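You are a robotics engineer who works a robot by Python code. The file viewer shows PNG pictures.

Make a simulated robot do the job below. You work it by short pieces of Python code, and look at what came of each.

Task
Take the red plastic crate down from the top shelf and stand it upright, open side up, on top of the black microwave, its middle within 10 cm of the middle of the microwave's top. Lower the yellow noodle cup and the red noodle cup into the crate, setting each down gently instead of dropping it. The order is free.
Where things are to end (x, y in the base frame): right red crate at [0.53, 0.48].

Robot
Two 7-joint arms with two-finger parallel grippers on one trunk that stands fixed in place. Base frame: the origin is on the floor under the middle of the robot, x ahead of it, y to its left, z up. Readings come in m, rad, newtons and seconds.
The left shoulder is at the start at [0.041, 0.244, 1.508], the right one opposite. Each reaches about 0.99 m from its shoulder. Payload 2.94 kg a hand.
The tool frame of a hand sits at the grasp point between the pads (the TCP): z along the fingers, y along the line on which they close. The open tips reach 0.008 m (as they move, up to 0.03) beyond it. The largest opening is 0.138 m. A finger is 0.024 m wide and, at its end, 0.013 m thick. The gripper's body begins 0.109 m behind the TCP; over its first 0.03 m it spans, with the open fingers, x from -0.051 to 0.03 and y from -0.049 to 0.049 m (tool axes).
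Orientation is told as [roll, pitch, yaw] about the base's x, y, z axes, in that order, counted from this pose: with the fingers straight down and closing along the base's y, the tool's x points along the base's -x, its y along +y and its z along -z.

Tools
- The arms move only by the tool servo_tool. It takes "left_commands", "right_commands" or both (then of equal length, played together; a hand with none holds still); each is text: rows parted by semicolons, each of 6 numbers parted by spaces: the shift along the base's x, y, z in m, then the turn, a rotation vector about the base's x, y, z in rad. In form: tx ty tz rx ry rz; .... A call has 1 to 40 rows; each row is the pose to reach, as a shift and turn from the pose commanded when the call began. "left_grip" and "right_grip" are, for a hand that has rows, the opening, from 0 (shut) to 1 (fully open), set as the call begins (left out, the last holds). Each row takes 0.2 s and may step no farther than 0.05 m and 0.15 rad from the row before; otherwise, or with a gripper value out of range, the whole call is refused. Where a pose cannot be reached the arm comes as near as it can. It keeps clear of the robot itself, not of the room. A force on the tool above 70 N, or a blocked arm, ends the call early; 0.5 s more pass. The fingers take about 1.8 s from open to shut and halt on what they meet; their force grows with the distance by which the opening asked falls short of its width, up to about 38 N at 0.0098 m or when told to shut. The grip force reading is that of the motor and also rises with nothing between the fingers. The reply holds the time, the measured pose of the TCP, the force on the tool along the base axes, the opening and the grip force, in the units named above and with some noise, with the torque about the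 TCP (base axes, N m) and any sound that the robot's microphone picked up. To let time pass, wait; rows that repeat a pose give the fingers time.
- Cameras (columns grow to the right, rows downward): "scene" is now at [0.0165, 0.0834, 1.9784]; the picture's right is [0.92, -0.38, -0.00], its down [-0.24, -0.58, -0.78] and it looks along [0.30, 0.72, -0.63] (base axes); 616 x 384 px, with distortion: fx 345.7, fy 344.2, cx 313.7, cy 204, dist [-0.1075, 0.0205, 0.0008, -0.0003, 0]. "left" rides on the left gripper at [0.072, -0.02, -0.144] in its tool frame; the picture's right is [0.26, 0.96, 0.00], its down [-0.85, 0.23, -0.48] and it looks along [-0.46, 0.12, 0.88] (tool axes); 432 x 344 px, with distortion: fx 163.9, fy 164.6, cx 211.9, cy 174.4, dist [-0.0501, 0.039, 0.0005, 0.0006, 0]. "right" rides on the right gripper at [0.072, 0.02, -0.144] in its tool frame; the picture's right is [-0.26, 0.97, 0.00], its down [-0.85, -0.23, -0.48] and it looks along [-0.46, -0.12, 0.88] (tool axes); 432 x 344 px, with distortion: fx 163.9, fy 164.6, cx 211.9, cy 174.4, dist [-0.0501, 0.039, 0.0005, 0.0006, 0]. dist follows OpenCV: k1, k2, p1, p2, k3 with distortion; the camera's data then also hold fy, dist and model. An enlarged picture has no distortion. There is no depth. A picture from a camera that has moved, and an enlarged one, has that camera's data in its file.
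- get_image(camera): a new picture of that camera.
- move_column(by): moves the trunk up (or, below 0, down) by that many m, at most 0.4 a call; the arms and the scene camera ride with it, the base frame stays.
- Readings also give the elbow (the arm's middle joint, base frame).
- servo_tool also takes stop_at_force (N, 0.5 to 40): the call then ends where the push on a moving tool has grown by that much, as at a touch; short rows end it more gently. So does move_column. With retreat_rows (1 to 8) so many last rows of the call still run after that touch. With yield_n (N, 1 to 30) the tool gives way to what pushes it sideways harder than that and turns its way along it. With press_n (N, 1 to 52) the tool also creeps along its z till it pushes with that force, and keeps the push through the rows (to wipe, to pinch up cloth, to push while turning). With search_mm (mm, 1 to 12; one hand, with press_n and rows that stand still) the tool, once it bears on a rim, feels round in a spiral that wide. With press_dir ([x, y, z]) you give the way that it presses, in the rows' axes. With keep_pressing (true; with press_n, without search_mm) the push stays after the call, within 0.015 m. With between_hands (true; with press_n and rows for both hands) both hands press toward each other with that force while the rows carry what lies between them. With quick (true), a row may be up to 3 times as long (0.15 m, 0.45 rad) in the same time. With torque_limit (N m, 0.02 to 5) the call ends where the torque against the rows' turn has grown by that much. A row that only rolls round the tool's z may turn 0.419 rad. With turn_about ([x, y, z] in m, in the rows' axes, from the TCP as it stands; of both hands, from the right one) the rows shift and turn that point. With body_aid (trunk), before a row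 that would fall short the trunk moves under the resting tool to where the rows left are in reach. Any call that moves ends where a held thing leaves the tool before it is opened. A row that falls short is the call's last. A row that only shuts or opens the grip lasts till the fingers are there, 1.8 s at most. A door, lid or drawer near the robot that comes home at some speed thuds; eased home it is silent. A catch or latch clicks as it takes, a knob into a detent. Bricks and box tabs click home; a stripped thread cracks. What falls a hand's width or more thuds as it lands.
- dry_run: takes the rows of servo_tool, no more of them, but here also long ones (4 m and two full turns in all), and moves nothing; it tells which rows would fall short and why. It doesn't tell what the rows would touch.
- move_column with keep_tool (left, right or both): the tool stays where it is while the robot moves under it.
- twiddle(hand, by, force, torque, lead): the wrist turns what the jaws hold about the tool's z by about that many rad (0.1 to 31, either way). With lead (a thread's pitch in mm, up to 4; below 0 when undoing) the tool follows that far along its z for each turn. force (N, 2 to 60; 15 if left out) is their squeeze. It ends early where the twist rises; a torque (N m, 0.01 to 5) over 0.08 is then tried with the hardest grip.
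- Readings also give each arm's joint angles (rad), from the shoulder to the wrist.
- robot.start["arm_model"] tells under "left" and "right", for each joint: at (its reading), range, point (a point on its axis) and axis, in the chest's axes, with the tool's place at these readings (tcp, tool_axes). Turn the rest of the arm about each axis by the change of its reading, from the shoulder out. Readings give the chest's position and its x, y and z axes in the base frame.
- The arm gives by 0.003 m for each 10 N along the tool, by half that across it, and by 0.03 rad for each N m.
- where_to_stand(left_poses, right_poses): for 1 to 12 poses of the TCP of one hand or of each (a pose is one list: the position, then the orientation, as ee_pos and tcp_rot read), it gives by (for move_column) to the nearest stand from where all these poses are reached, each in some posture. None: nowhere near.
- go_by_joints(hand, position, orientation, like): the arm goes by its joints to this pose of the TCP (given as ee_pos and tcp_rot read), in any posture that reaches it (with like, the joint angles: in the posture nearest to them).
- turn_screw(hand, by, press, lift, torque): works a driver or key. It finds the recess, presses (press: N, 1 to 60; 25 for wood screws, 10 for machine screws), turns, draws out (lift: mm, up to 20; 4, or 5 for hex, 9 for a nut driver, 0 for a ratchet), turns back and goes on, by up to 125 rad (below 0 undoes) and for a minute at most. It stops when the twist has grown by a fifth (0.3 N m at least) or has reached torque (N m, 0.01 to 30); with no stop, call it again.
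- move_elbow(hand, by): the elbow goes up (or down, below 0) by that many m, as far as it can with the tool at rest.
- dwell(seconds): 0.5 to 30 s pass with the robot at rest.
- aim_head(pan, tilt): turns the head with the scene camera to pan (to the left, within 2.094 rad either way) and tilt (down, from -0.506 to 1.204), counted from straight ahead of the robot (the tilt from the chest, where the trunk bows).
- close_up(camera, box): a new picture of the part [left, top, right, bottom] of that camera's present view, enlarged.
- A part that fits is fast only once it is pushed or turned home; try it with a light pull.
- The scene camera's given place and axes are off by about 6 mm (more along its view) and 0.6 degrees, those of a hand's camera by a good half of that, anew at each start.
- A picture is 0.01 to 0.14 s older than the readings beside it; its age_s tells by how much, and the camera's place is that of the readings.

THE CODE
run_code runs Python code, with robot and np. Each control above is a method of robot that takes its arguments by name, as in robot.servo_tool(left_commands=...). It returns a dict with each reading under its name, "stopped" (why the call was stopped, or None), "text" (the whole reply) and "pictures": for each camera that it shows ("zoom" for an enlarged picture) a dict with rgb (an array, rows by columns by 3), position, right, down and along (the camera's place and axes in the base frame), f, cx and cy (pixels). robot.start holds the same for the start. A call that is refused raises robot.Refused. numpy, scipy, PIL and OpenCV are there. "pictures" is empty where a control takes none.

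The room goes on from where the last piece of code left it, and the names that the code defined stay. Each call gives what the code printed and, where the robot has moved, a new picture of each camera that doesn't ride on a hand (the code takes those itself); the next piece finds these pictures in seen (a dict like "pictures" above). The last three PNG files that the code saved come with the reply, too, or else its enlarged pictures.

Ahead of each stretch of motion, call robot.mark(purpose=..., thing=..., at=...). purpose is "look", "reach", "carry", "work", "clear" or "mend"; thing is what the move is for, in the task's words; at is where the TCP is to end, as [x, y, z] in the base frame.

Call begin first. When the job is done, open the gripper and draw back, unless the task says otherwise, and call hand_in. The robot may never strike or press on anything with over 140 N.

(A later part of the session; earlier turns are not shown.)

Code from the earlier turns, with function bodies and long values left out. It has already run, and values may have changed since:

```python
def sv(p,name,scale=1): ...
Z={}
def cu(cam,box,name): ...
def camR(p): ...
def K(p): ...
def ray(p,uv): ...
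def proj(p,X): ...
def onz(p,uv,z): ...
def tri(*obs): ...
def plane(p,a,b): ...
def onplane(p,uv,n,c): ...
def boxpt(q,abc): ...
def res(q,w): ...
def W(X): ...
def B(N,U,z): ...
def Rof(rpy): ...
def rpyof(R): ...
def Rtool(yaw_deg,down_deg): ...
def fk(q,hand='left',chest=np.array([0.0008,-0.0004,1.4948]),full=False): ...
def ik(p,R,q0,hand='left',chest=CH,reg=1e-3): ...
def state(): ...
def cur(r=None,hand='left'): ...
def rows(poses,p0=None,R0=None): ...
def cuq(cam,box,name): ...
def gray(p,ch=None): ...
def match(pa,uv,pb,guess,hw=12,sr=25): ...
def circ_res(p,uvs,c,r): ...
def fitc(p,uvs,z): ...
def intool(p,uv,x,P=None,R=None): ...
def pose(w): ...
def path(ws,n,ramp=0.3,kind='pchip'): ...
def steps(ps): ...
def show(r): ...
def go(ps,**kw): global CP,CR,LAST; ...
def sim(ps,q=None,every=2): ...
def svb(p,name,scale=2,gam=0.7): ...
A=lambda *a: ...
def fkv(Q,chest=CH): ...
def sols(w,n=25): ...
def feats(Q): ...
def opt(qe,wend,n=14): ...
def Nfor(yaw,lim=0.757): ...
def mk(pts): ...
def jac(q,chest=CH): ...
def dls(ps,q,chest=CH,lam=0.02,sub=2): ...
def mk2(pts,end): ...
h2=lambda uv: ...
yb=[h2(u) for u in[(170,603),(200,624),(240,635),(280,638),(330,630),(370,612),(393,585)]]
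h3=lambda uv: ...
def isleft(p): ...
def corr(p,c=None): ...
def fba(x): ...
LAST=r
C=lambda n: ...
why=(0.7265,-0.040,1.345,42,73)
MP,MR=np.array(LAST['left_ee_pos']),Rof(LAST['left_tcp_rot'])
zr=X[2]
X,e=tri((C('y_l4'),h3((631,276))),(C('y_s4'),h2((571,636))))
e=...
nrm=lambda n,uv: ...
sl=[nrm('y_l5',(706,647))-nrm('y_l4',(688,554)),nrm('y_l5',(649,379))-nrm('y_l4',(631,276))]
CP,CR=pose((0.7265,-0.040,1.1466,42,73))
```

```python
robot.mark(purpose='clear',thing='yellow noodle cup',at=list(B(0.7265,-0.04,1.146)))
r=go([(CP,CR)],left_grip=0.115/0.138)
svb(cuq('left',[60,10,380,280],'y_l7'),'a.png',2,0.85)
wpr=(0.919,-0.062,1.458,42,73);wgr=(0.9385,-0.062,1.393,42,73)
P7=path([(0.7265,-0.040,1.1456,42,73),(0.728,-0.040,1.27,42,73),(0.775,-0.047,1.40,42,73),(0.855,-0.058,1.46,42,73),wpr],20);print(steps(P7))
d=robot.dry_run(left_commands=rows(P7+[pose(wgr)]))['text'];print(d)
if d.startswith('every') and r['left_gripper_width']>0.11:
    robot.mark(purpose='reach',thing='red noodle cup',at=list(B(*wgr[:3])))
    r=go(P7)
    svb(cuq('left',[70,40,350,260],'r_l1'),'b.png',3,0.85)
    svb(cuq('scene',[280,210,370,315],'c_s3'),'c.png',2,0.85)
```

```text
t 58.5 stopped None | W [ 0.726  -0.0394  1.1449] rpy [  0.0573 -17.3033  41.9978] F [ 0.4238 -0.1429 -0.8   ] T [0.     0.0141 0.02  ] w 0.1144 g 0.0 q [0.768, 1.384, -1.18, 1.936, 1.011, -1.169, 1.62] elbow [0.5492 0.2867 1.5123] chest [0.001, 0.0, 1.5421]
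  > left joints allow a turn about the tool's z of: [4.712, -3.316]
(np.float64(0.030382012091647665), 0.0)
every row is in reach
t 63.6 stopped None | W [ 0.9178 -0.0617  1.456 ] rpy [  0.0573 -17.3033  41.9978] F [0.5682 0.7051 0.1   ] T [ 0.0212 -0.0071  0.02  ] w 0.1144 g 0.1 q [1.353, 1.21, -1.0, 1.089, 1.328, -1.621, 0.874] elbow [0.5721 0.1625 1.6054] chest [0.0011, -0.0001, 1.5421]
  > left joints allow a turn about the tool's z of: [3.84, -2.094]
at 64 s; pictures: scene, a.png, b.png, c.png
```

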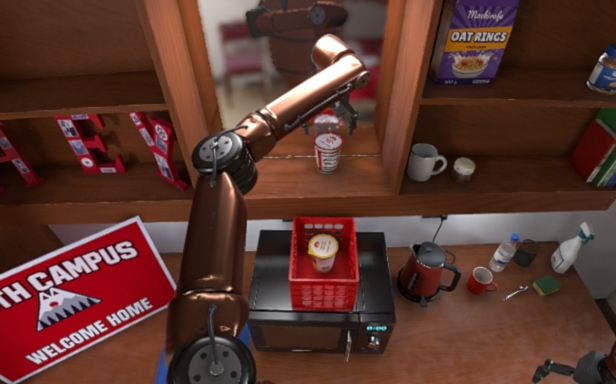

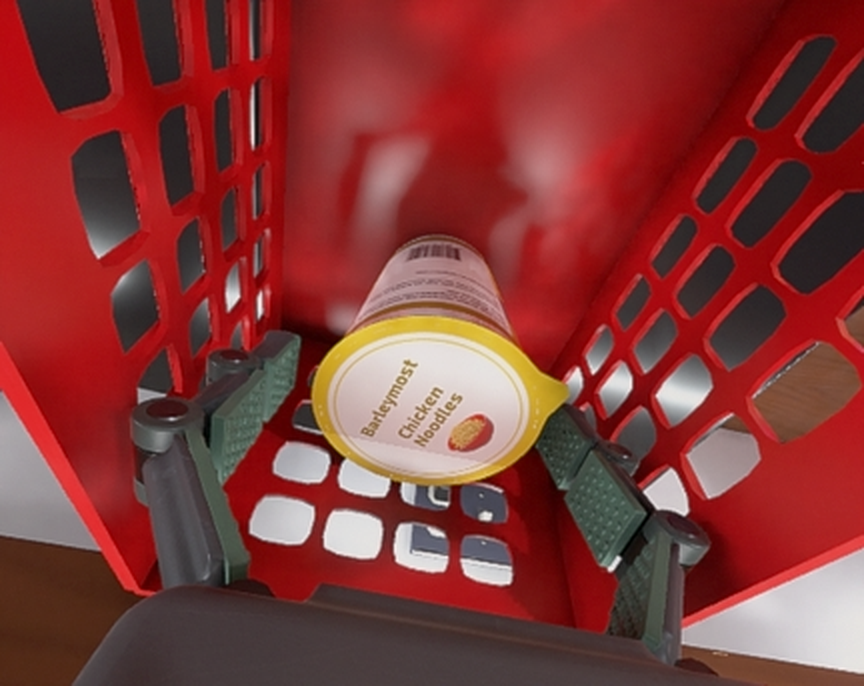

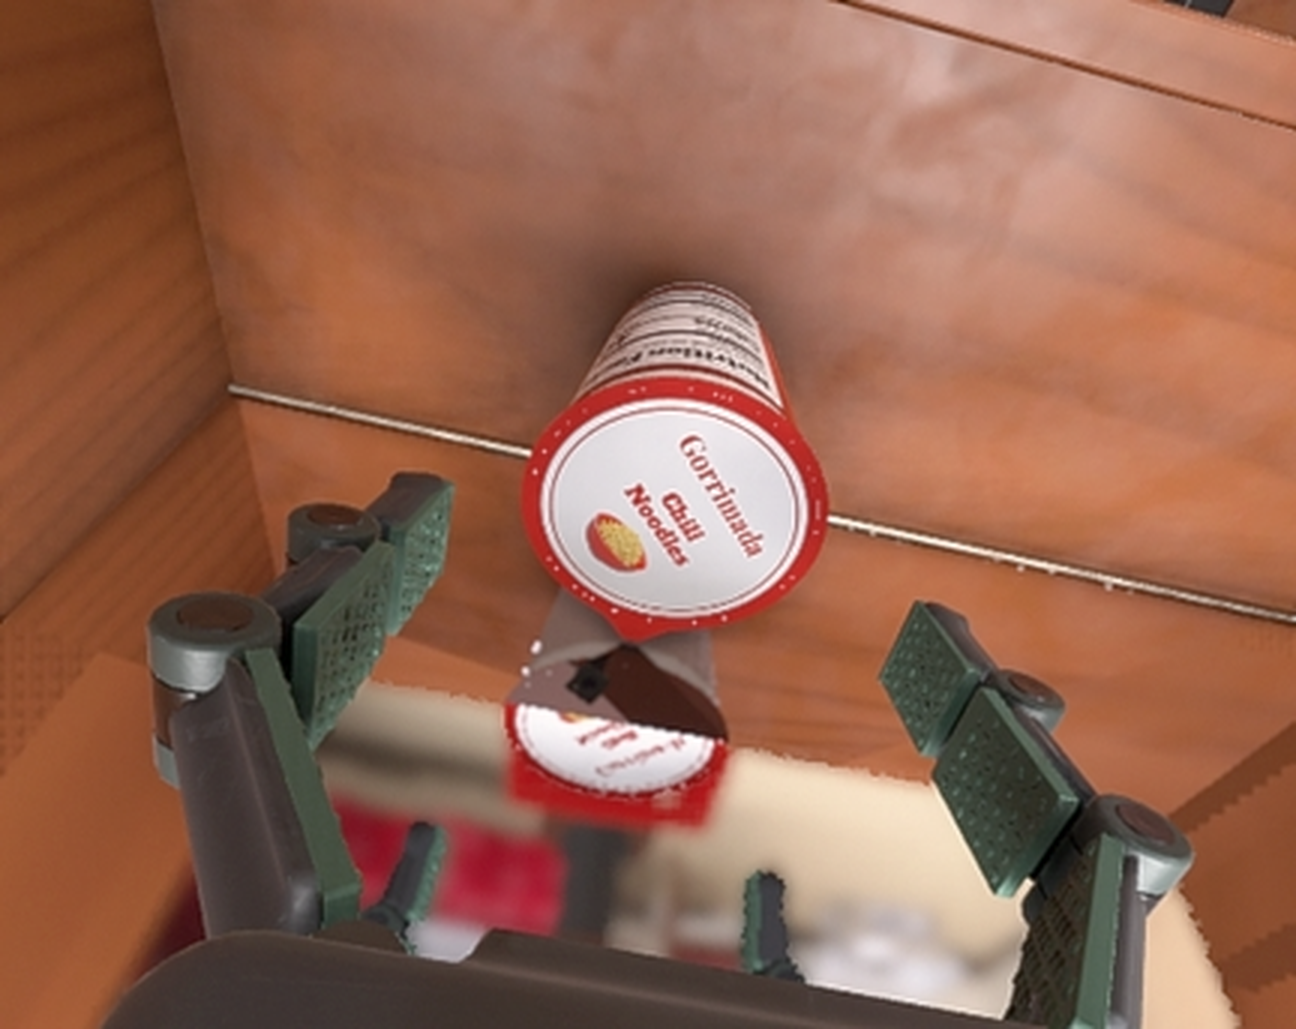

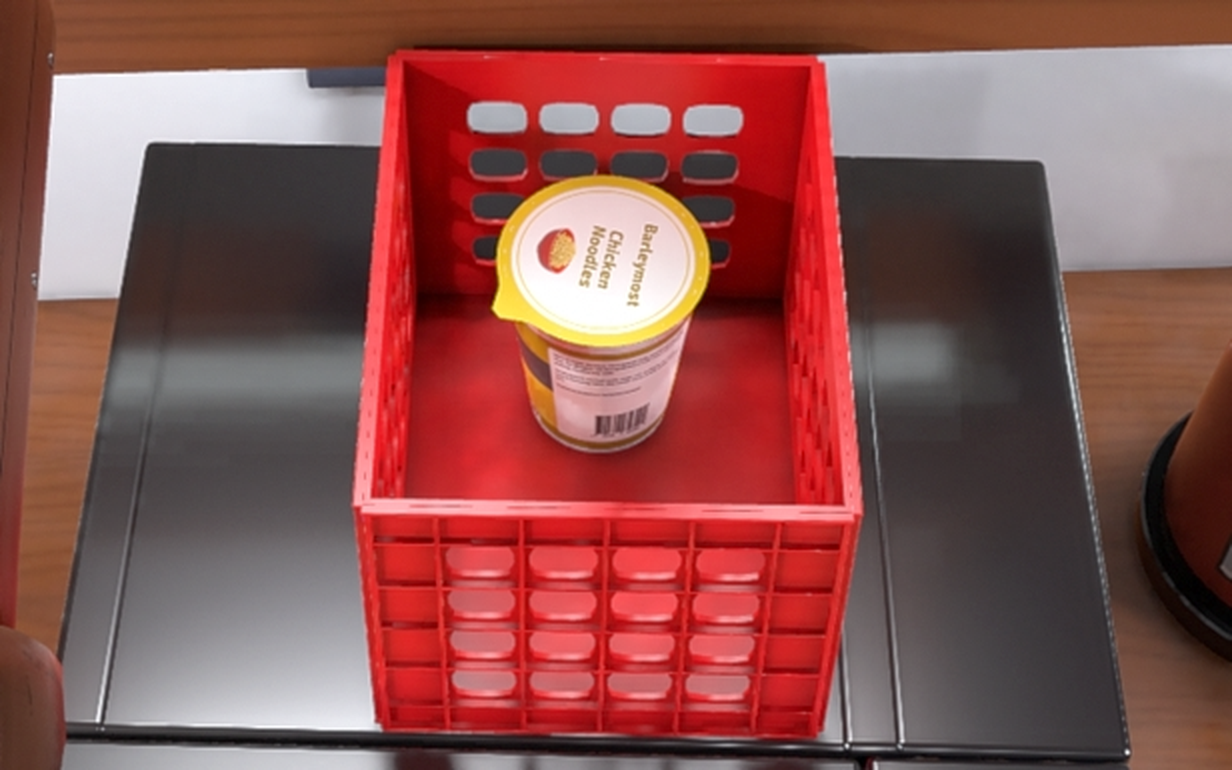

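```python
rl2=[h3(u) for u in[(522,500),(535,446),(575,402),(625,380),(680,377),(740,389),(793,425),(823,475),(829,520),(808,578),(760,617),(700,632),(560,585),(532,545)]]
x,e=fitc(C('r_l1'),rl2,1.397);rc=W([x[0],x[1],1.397]);print('red',rc,x[2],e)
y2=[h2(u) for u in[(496,260),(508,221),(545,188),(600,175),(655,186),(696,220),(711,263),(696,308),(655,338),(605,346),(555,337)]]
x,e=fitc(C('c_s3'),y2,1.150);print('yellow',W([x[0],x[1],1.15]),x[2],e)
print(np.array([W(onz(C('c_s3'),h2(uv),1.212)) for uv in [(404,61),(811,66),(843,506),(372,498)]]))
if np.linalg.norm(rc[:2]-A(0.937,-0.062))<0.005:
    wgr=(rc[0]+0.0015,rc[1],1.394,42,73)
    r=go(path([wpr,wgr],7,ramp=0.5))
    if not r['stopped'] and np.linalg.norm(r['left_force'])<3:
        r=go([(CP,CR)],left_grip=0.086/0.138)
        svb(cuq('left',[70,40,380,300],'r_l3'),'b.png',3,0.85)
        svb(cuq('scene',[280,100,380,185],'r_s3'),'c.png',2,0.85)
```

```text
red [ 0.9381 -0.0612  1.397 ] 0.046541894484497436 0.0007952696309220172
yellow [ 0.724  -0.0395  1.15  ] 0.04678759678098668 0.0005874630018359653
[[ 0.7873  0.0452  1.212 ]
 [ 0.7778 -0.1315  1.212 ]
 [ 0.5588 -0.1188  1.212 ]
 [ 0.5687  0.0569  1.212 ]]
t 65.6 stopped None | W [ 0.9395 -0.0604  1.3915] rpy [  0.0573 -17.3033  41.9978] F [-0.988   0.5691 -0.3   ] T [ 0.007  -0.0071  0.    ] w 0.1144 g 0.1 q [1.281, 1.169, -1.035, 1.019, 1.321, -1.501, 0.843] elbow [0.5768 0.1545 1.5762] chest [0.0011, -0.0001, 1.5424]
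  > left joints allow a turn about the tool's z of: [3.84, -2.269]
t 66.8 stopped None | W [ 0.9383 -0.06    1.393 ] rpy [  0.0573 -17.3033  41.9978] F [ 0.6352 -0.3558  0.9   ] T [-0.0141  0.0142 -0.01  ] w 0.0903 g 16.5 q [1.281, 1.169, -1.035, 1.019, 1.321, -1.503, 0.845] elbow [0.5768 0.1545 1.5762] chest [0.001, -0.0002, 1.5424]
  > left joints allow a turn about the tool's z of: [3.84, -2.269]
at 67 s; pictures: scene, b.png, c.png
```

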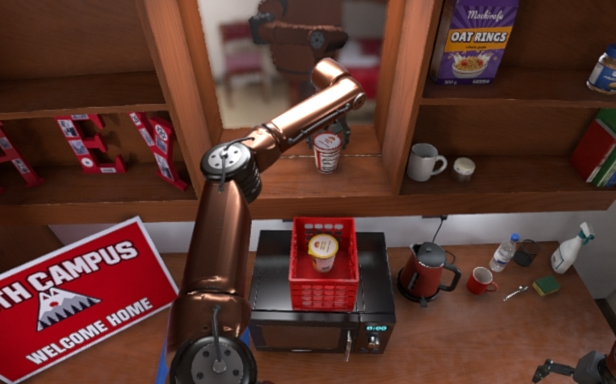

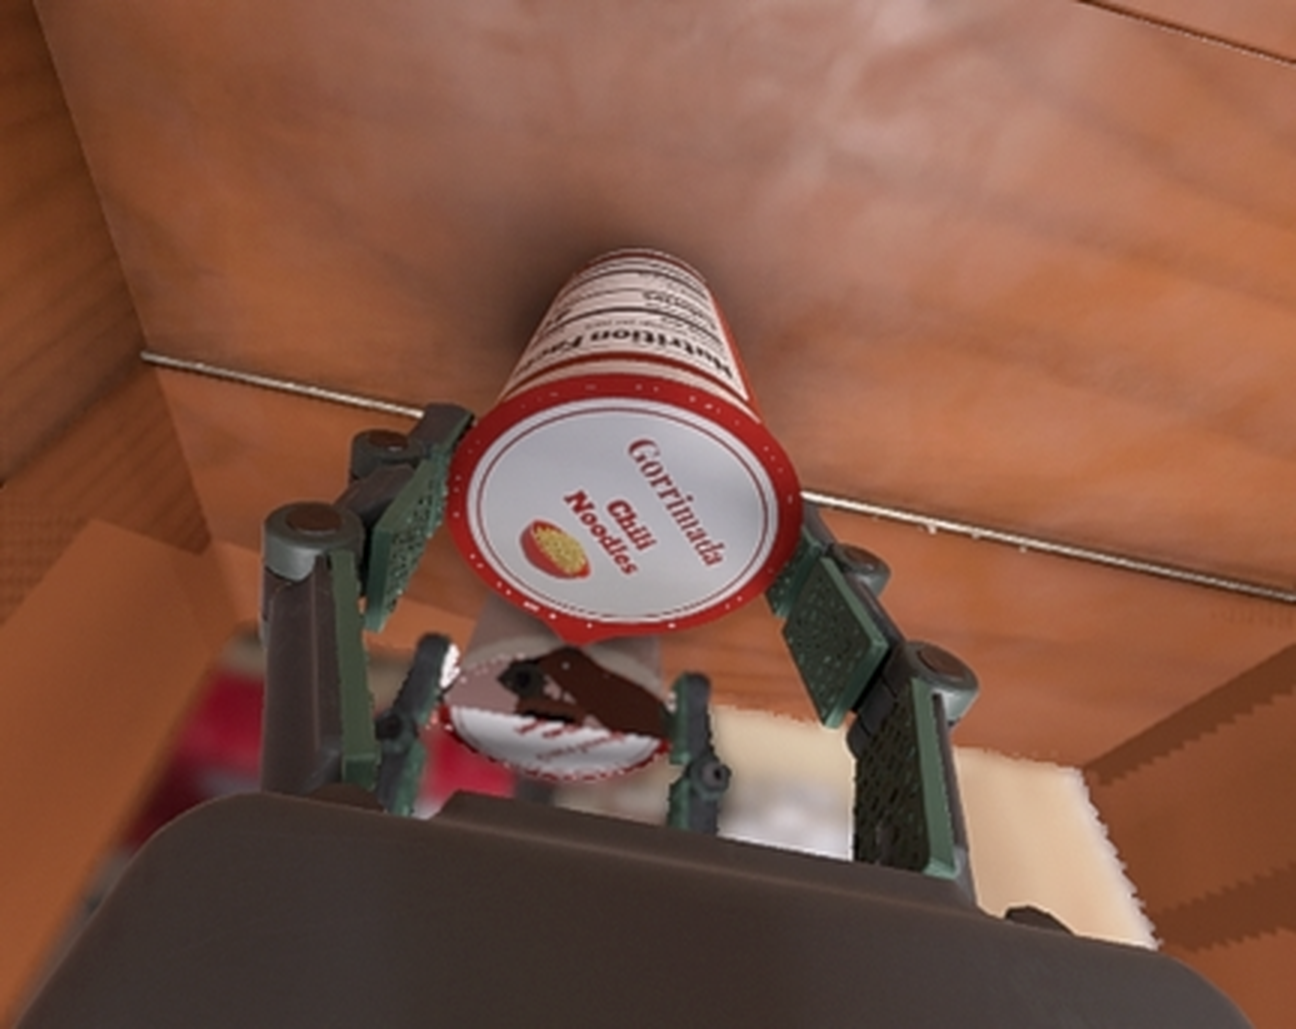

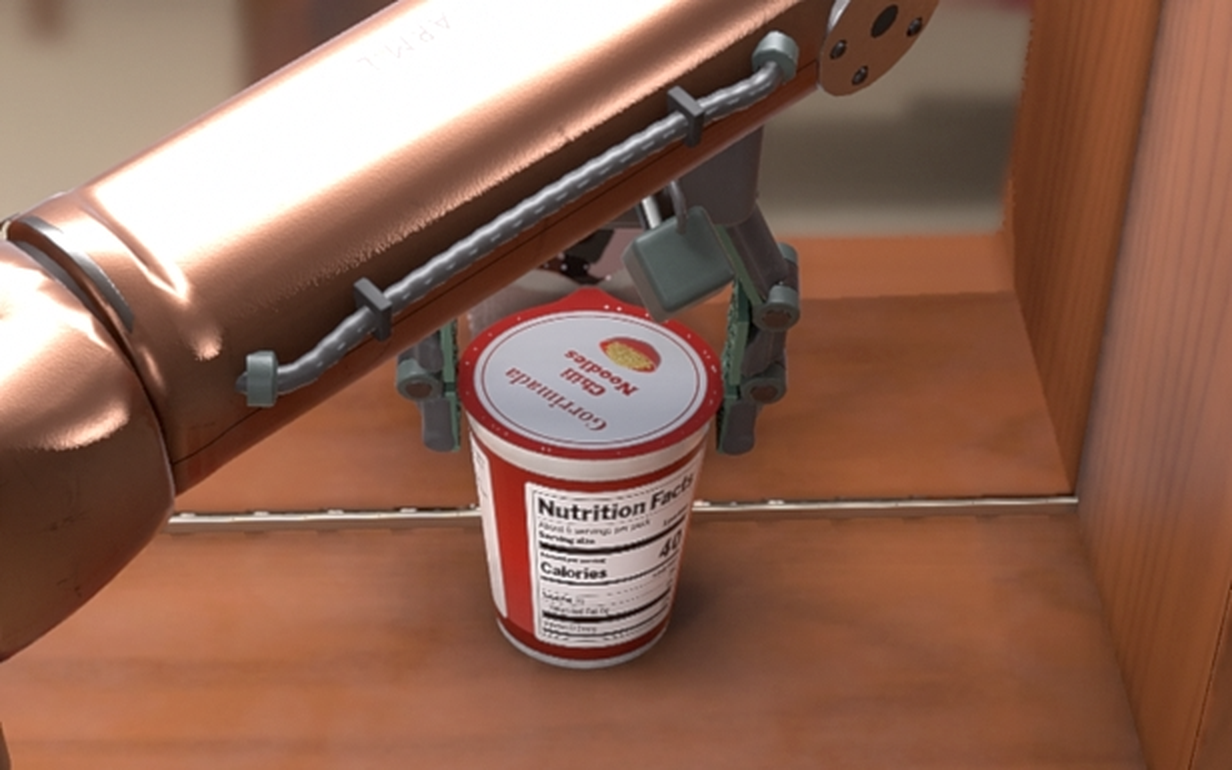

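```python
whr=(0.620,-0.034,1.34,42,73)
P8=path([wgr,(0.925,-0.061,1.422,42,73),(0.82,-0.053,1.432,42,73),(0.69,-0.041,1.41,42,73),(0.63,-0.035,1.372,42,73),whr],22,ramp=0.3);print(steps(P8))
d=robot.dry_run(left_commands=rows(P8+[pose((0.62,-0.034,1.135,42,73))]))['text'];print(d)
if d.startswith('every'):
    robot.mark(purpose='carry',thing='red noodle cup',at=list(B(0.62,-0.034,1.146)))
    r=go(P8)
    svb(cuq('left',[60,10,380,280],'r_l5'),'b.png',3,0.85)
    svb(cuq('scene',[270,190,380,315],'r_s5'),'c.png',2,0.85)
```

```text
(np.float64(0.024322903295507736), 0.0)
every row is in reach
t 71.6 stopped None | W [ 0.6203 -0.0326  1.3394] rpy [  0.0573 -16.9596  42.1124] F [ 0.3533 -0.0719 -1.2   ] T [ 0.0071  0.007  -0.02  ] w 0.0903 g 15.6 q [0.988, 1.656, -0.984, 2.391, 1.37, -1.464, 1.763] elbow [0.5234 0.3303 1.6146] chest [0.0001, 0.0008, 1.5414]
  > left joints allow a turn about the tool's z of: [4.712, -1.222]
at 72 s; pictures: scene, b.png, c.png
```

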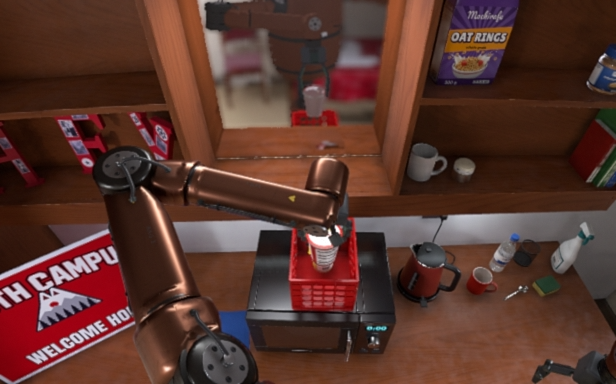

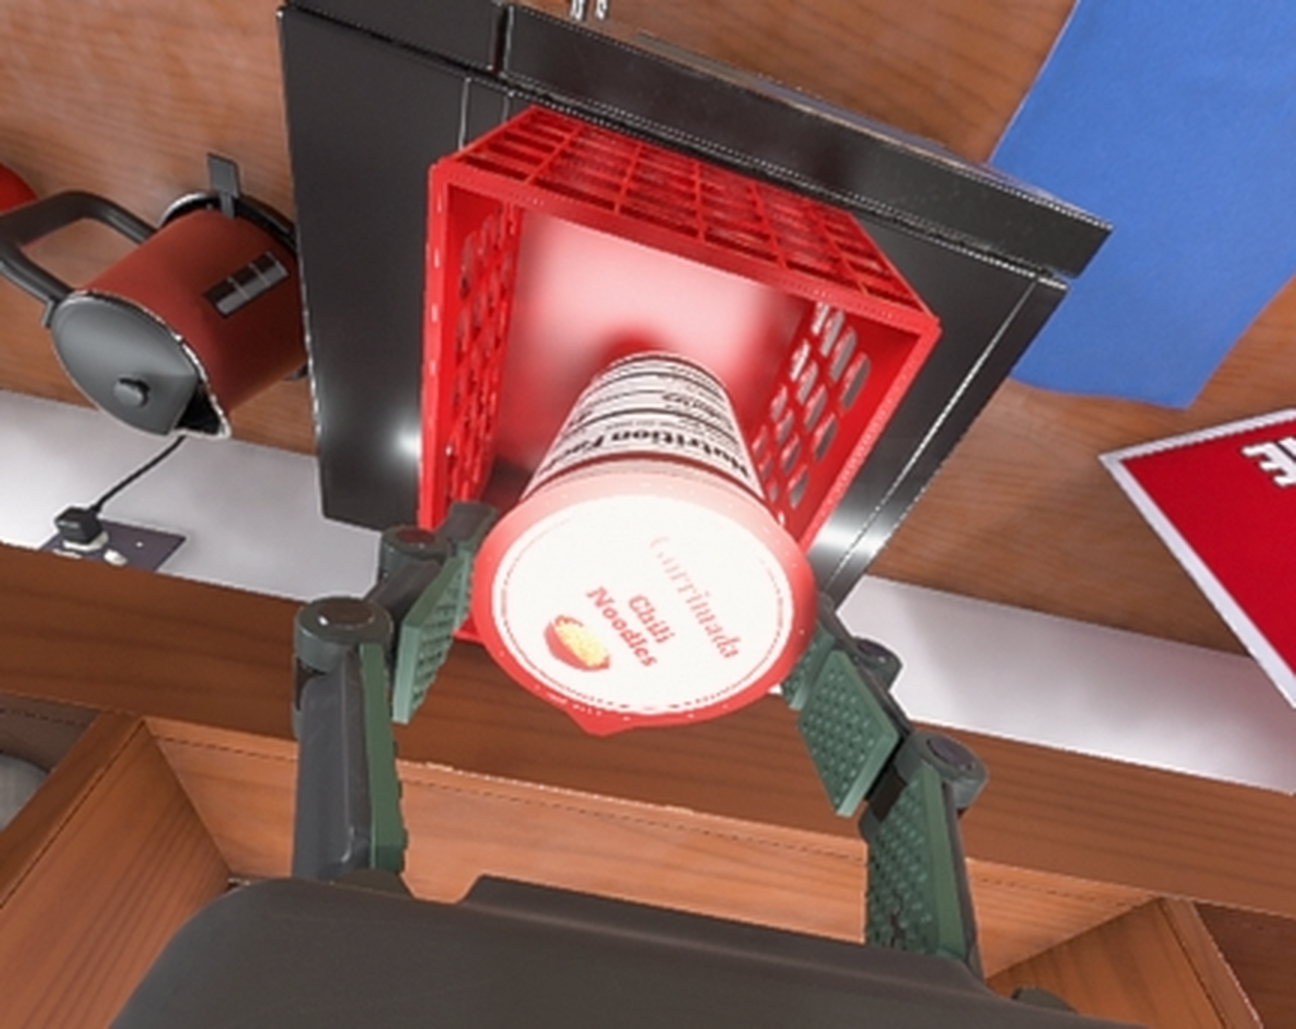

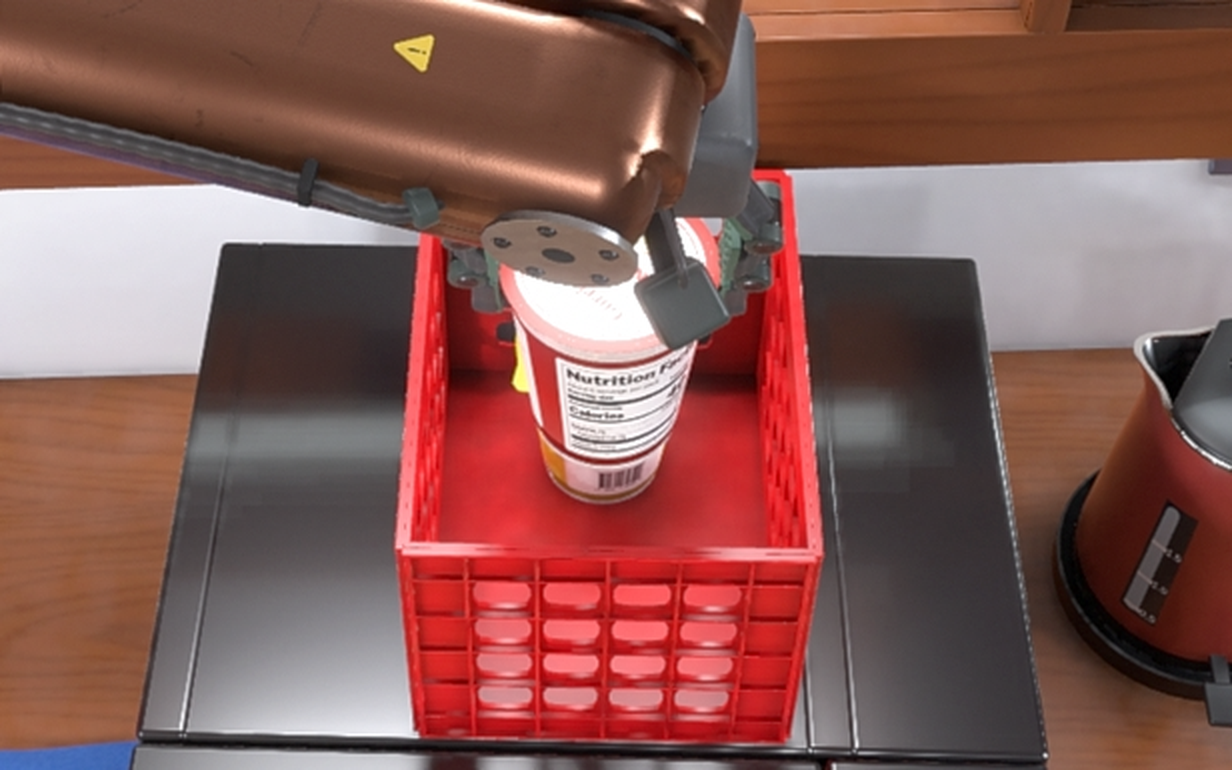

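```python
fr=np.array([W(onz(C('r_l5'),h3(uv),1.212)) for uv in [(448,182),(918,335)]]);print(fr)
sl=nrm('r_l5',(577,643))-nrm('r_l3',(555,550));print('slip',sl)
if fr[:,0].mean()<0.567 and np.abs(sl).max()<0.015:
    r=go(path([whr,(0.6205,-0.034,1.153,42,73)],14,ramp=0.45))
    if not r['stopped'] and np.linalg.norm(r['left_force'])<3.0:
        r=go([pose((0.6205,-0.034,max(1.153-0.001*i,1.1456),42,73)) for i in range(1,11)],stop_at_force=4.0)
    svb(cuq('left',[60,10,380,280],'r_l6'),'b.png',3,0.85)
    svb(cuq('scene',[270,190,380,315],'r_s6'),'c.png',2,0.85)
```

```text
[[ 0.559  -0.1184  1.212 ]
 [ 0.5698  0.0579  1.212 ]]
slip [-0.0003 -0.0001]
t 74.8 stopped None | W [ 0.6199 -0.032   1.1523] rpy [  0.0573 -17.0168  41.8832] F [ 0.0005  0.1414 -1.7   ] T [-0.007   0.0071  0.01  ] w 0.0903 g 15.9 q [0.717, 1.447, -1.21, 2.26, 0.887, -1.265, 1.881] elbow [0.5388 0.3059 1.5208] chest [0.0008, -0.0006, 1.5411]
  > left joints allow a turn about the tool's z of: [5.061, -1.92]
t 77.3 stopped stopped in row 10 (left hand): the force on the tool changed by as much as was asked; the commanded pose now lies on the row's line, as far along as the tool got | W [ 0.6201 -0.0328  1.1472] rpy [  0.     -17.0168  41.8832] F [-1.2698  0.853   1.4   ] T [ 0.0212  0.007  -0.01  ] w 0.0903 g 15.9 q [0.709, 1.436, -1.213, 2.25, 0.876, -1.26, 1.883] elbow [0.5417 0.307  1.5154] chest [0.0007, -0.0008, 1.5411]
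  > left joints allow a turn about the tool's z of: [5.061, -2.094]
  > stopped in row 10 (left hand): the force on the tool changed by as much as was asked; the commanded pose now lies on the row's line, as far along as the tool got
at 77 s; pictures: scene, b.png, c.png
```

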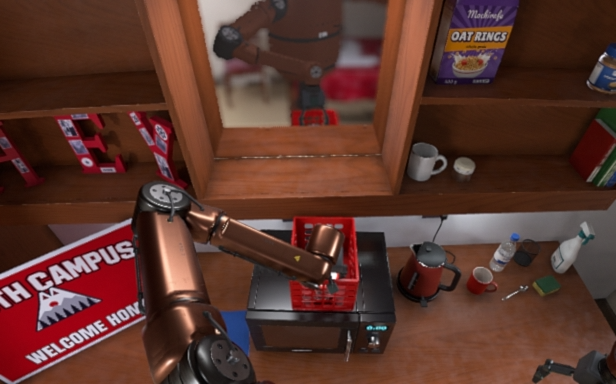

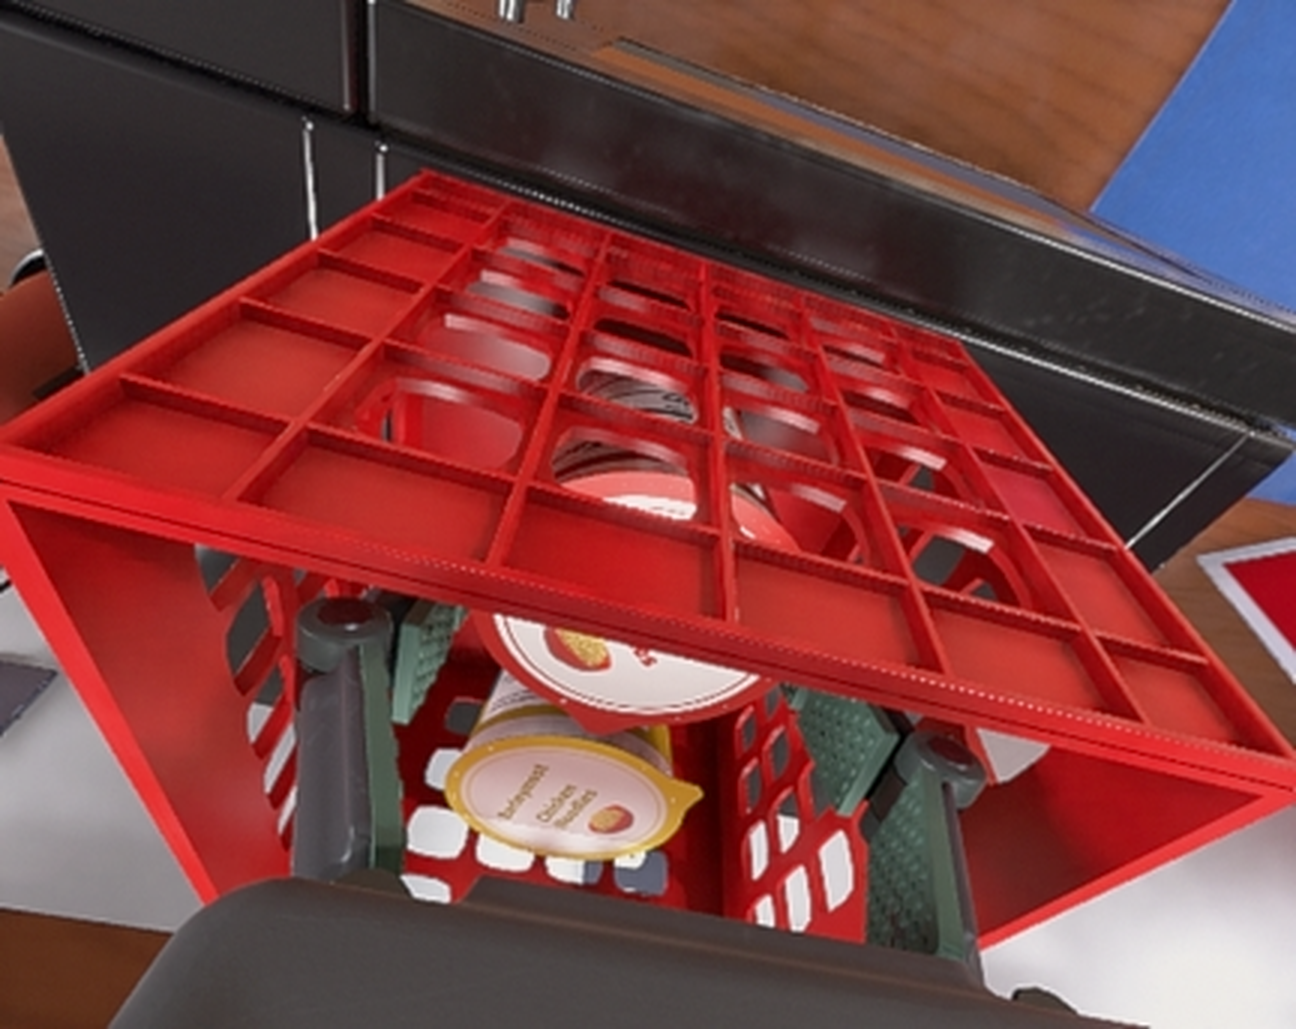

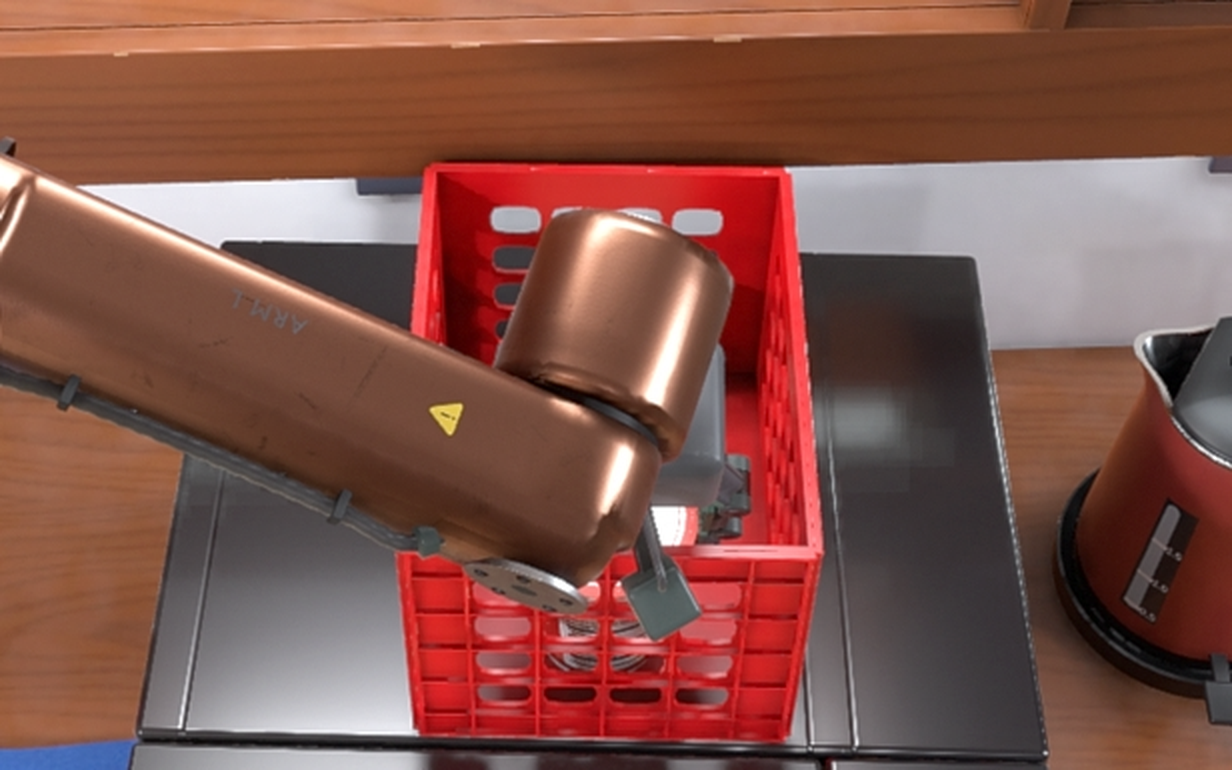

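```python
CP,CR=pose((0.6205,-0.034,1.147,42,73))
we=(0.655,-0.034,1.43,42,73)
robot.mark(purpose='clear',thing='red noodle cup',at=list(B(*we[:3])))
r=go([(CP,CR)],left_grip=0.115/0.138)
P9=path([(0.6205,-0.034,1.147,42,73),(0.624,-0.034,1.27,42,73),we],14,ramp=0.4)
d=robot.dry_run(left_commands=rows(P9))['text'];print(d)
if d.startswith('every') and r['left_gripper_width']>0.11:
    r=go(P9)
    svb(cuq('left',[100,20,340,220],'f_l'),'a.png',2,0.9)
    svb(cuq('scene',[260,205,390,330],'f_s'),'b.png',2,0.85)
    svb(robot.get_image(camera='scene')['pictures']['scene'],'c.png',2,0.85)
```

```text
t 78.3 stopped None | W [ 0.6204 -0.0329  1.1468] rpy [  0.     -17.0168  41.8832] F [-0.0015 -0.4243 -0.6   ] T [-0.0002 -0.0566  0.    ] w 0.1149 g 0.1 q [0.709, 1.436, -1.213, 2.248, 0.876, -1.26, 1.881] elbow [0.543  0.307  1.5126] chest [0.0008, -0.0007, 1.5411]
  > left joints allow a turn about the tool's z of: [5.061, -2.094]
every row is in reach
t 81.5 stopped None | W [ 0.654  -0.0339  1.4279] rpy [  0.0573 -16.845   42.0551] F [ 0.2794 -0.9909  0.6   ] T [0.0071 0.0212 0.    ] w 0.1149 g 0.0 q [1.143, 1.67, -0.892, 2.241, 1.567, -1.607, 1.607] elbow [0.5216 0.3244 1.6381] chest [0.0008, -0.0008, 1.5412]
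  > left joints allow a turn about the tool's z of: [4.538, -1.396]
at 82 s; pictures: scene, a.png, b.png, c.png
```

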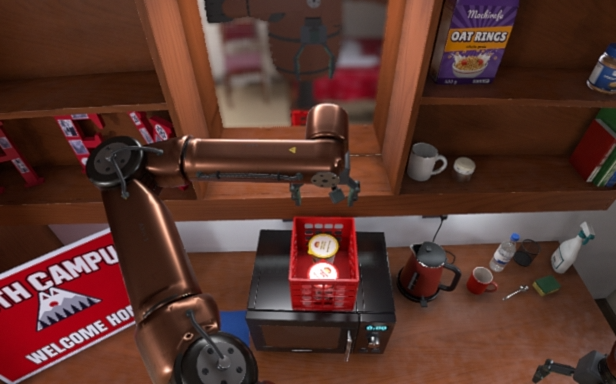

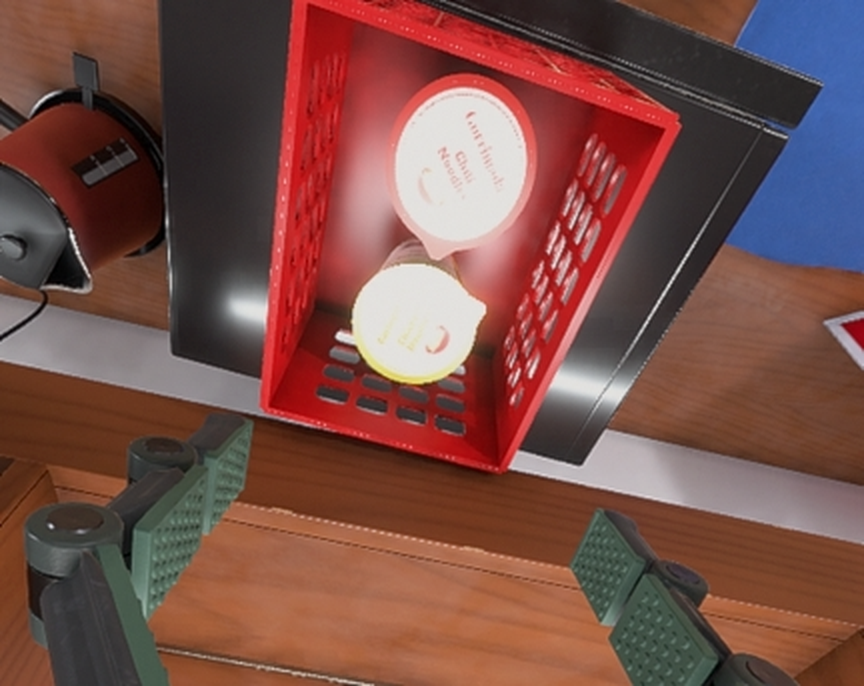

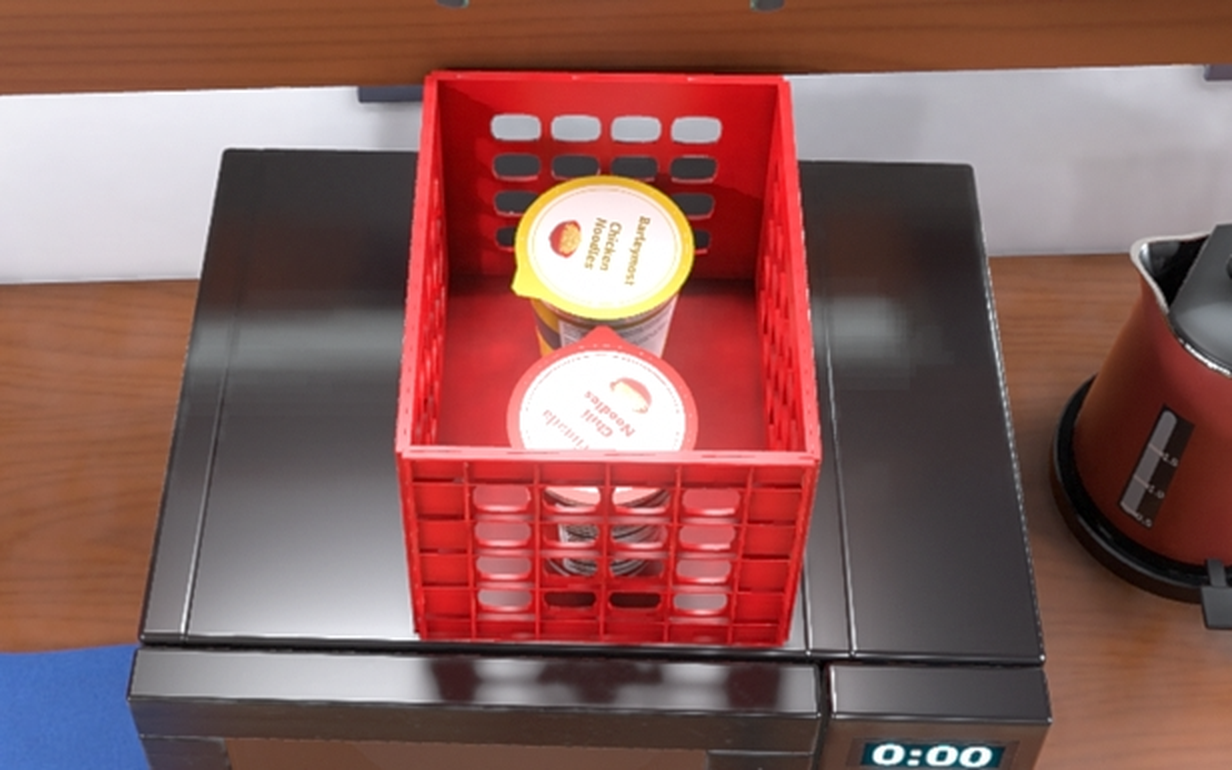

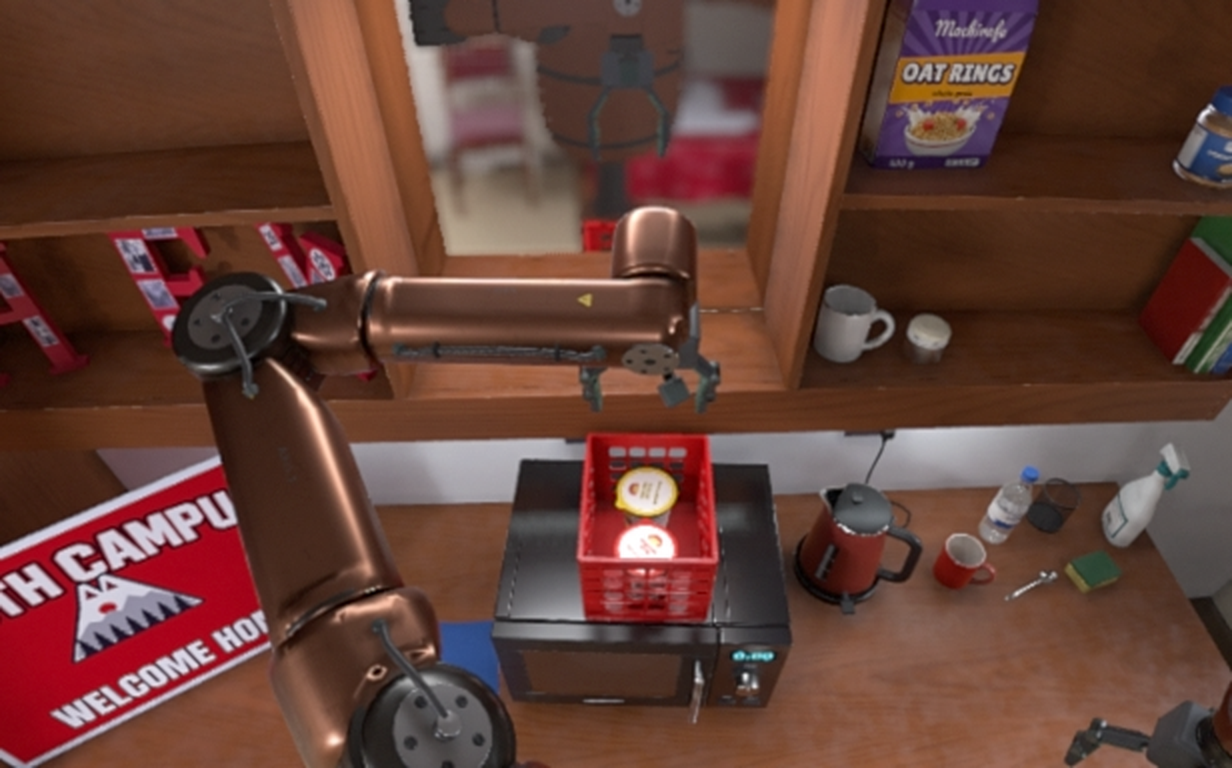

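```python
mw=np.mean([onz(C('f_s'),h2(uv),1.041) for uv in [(223,149),(972,165),(1052,722),(128,697)]],0)
cr=np.mean([onz(C('f_s'),h2(uv),1.212) for uv in [(426,71),(790,76),(821,461),(395,454)]],0)
print(mw,cr,np.linalg.norm((mw-cr)[:2]),np.linalg.norm(cr[:2]-[0.53,0.48]))
```

```text
[0.5155 0.4722 1.041 ] [0.5012 0.4522 1.212 ] 0.024572083572805912 0.0399875603690356
at 82 s; pictures: none, as the robot has not moved
```

Request:
hand_in()

```text
Handed in.
```

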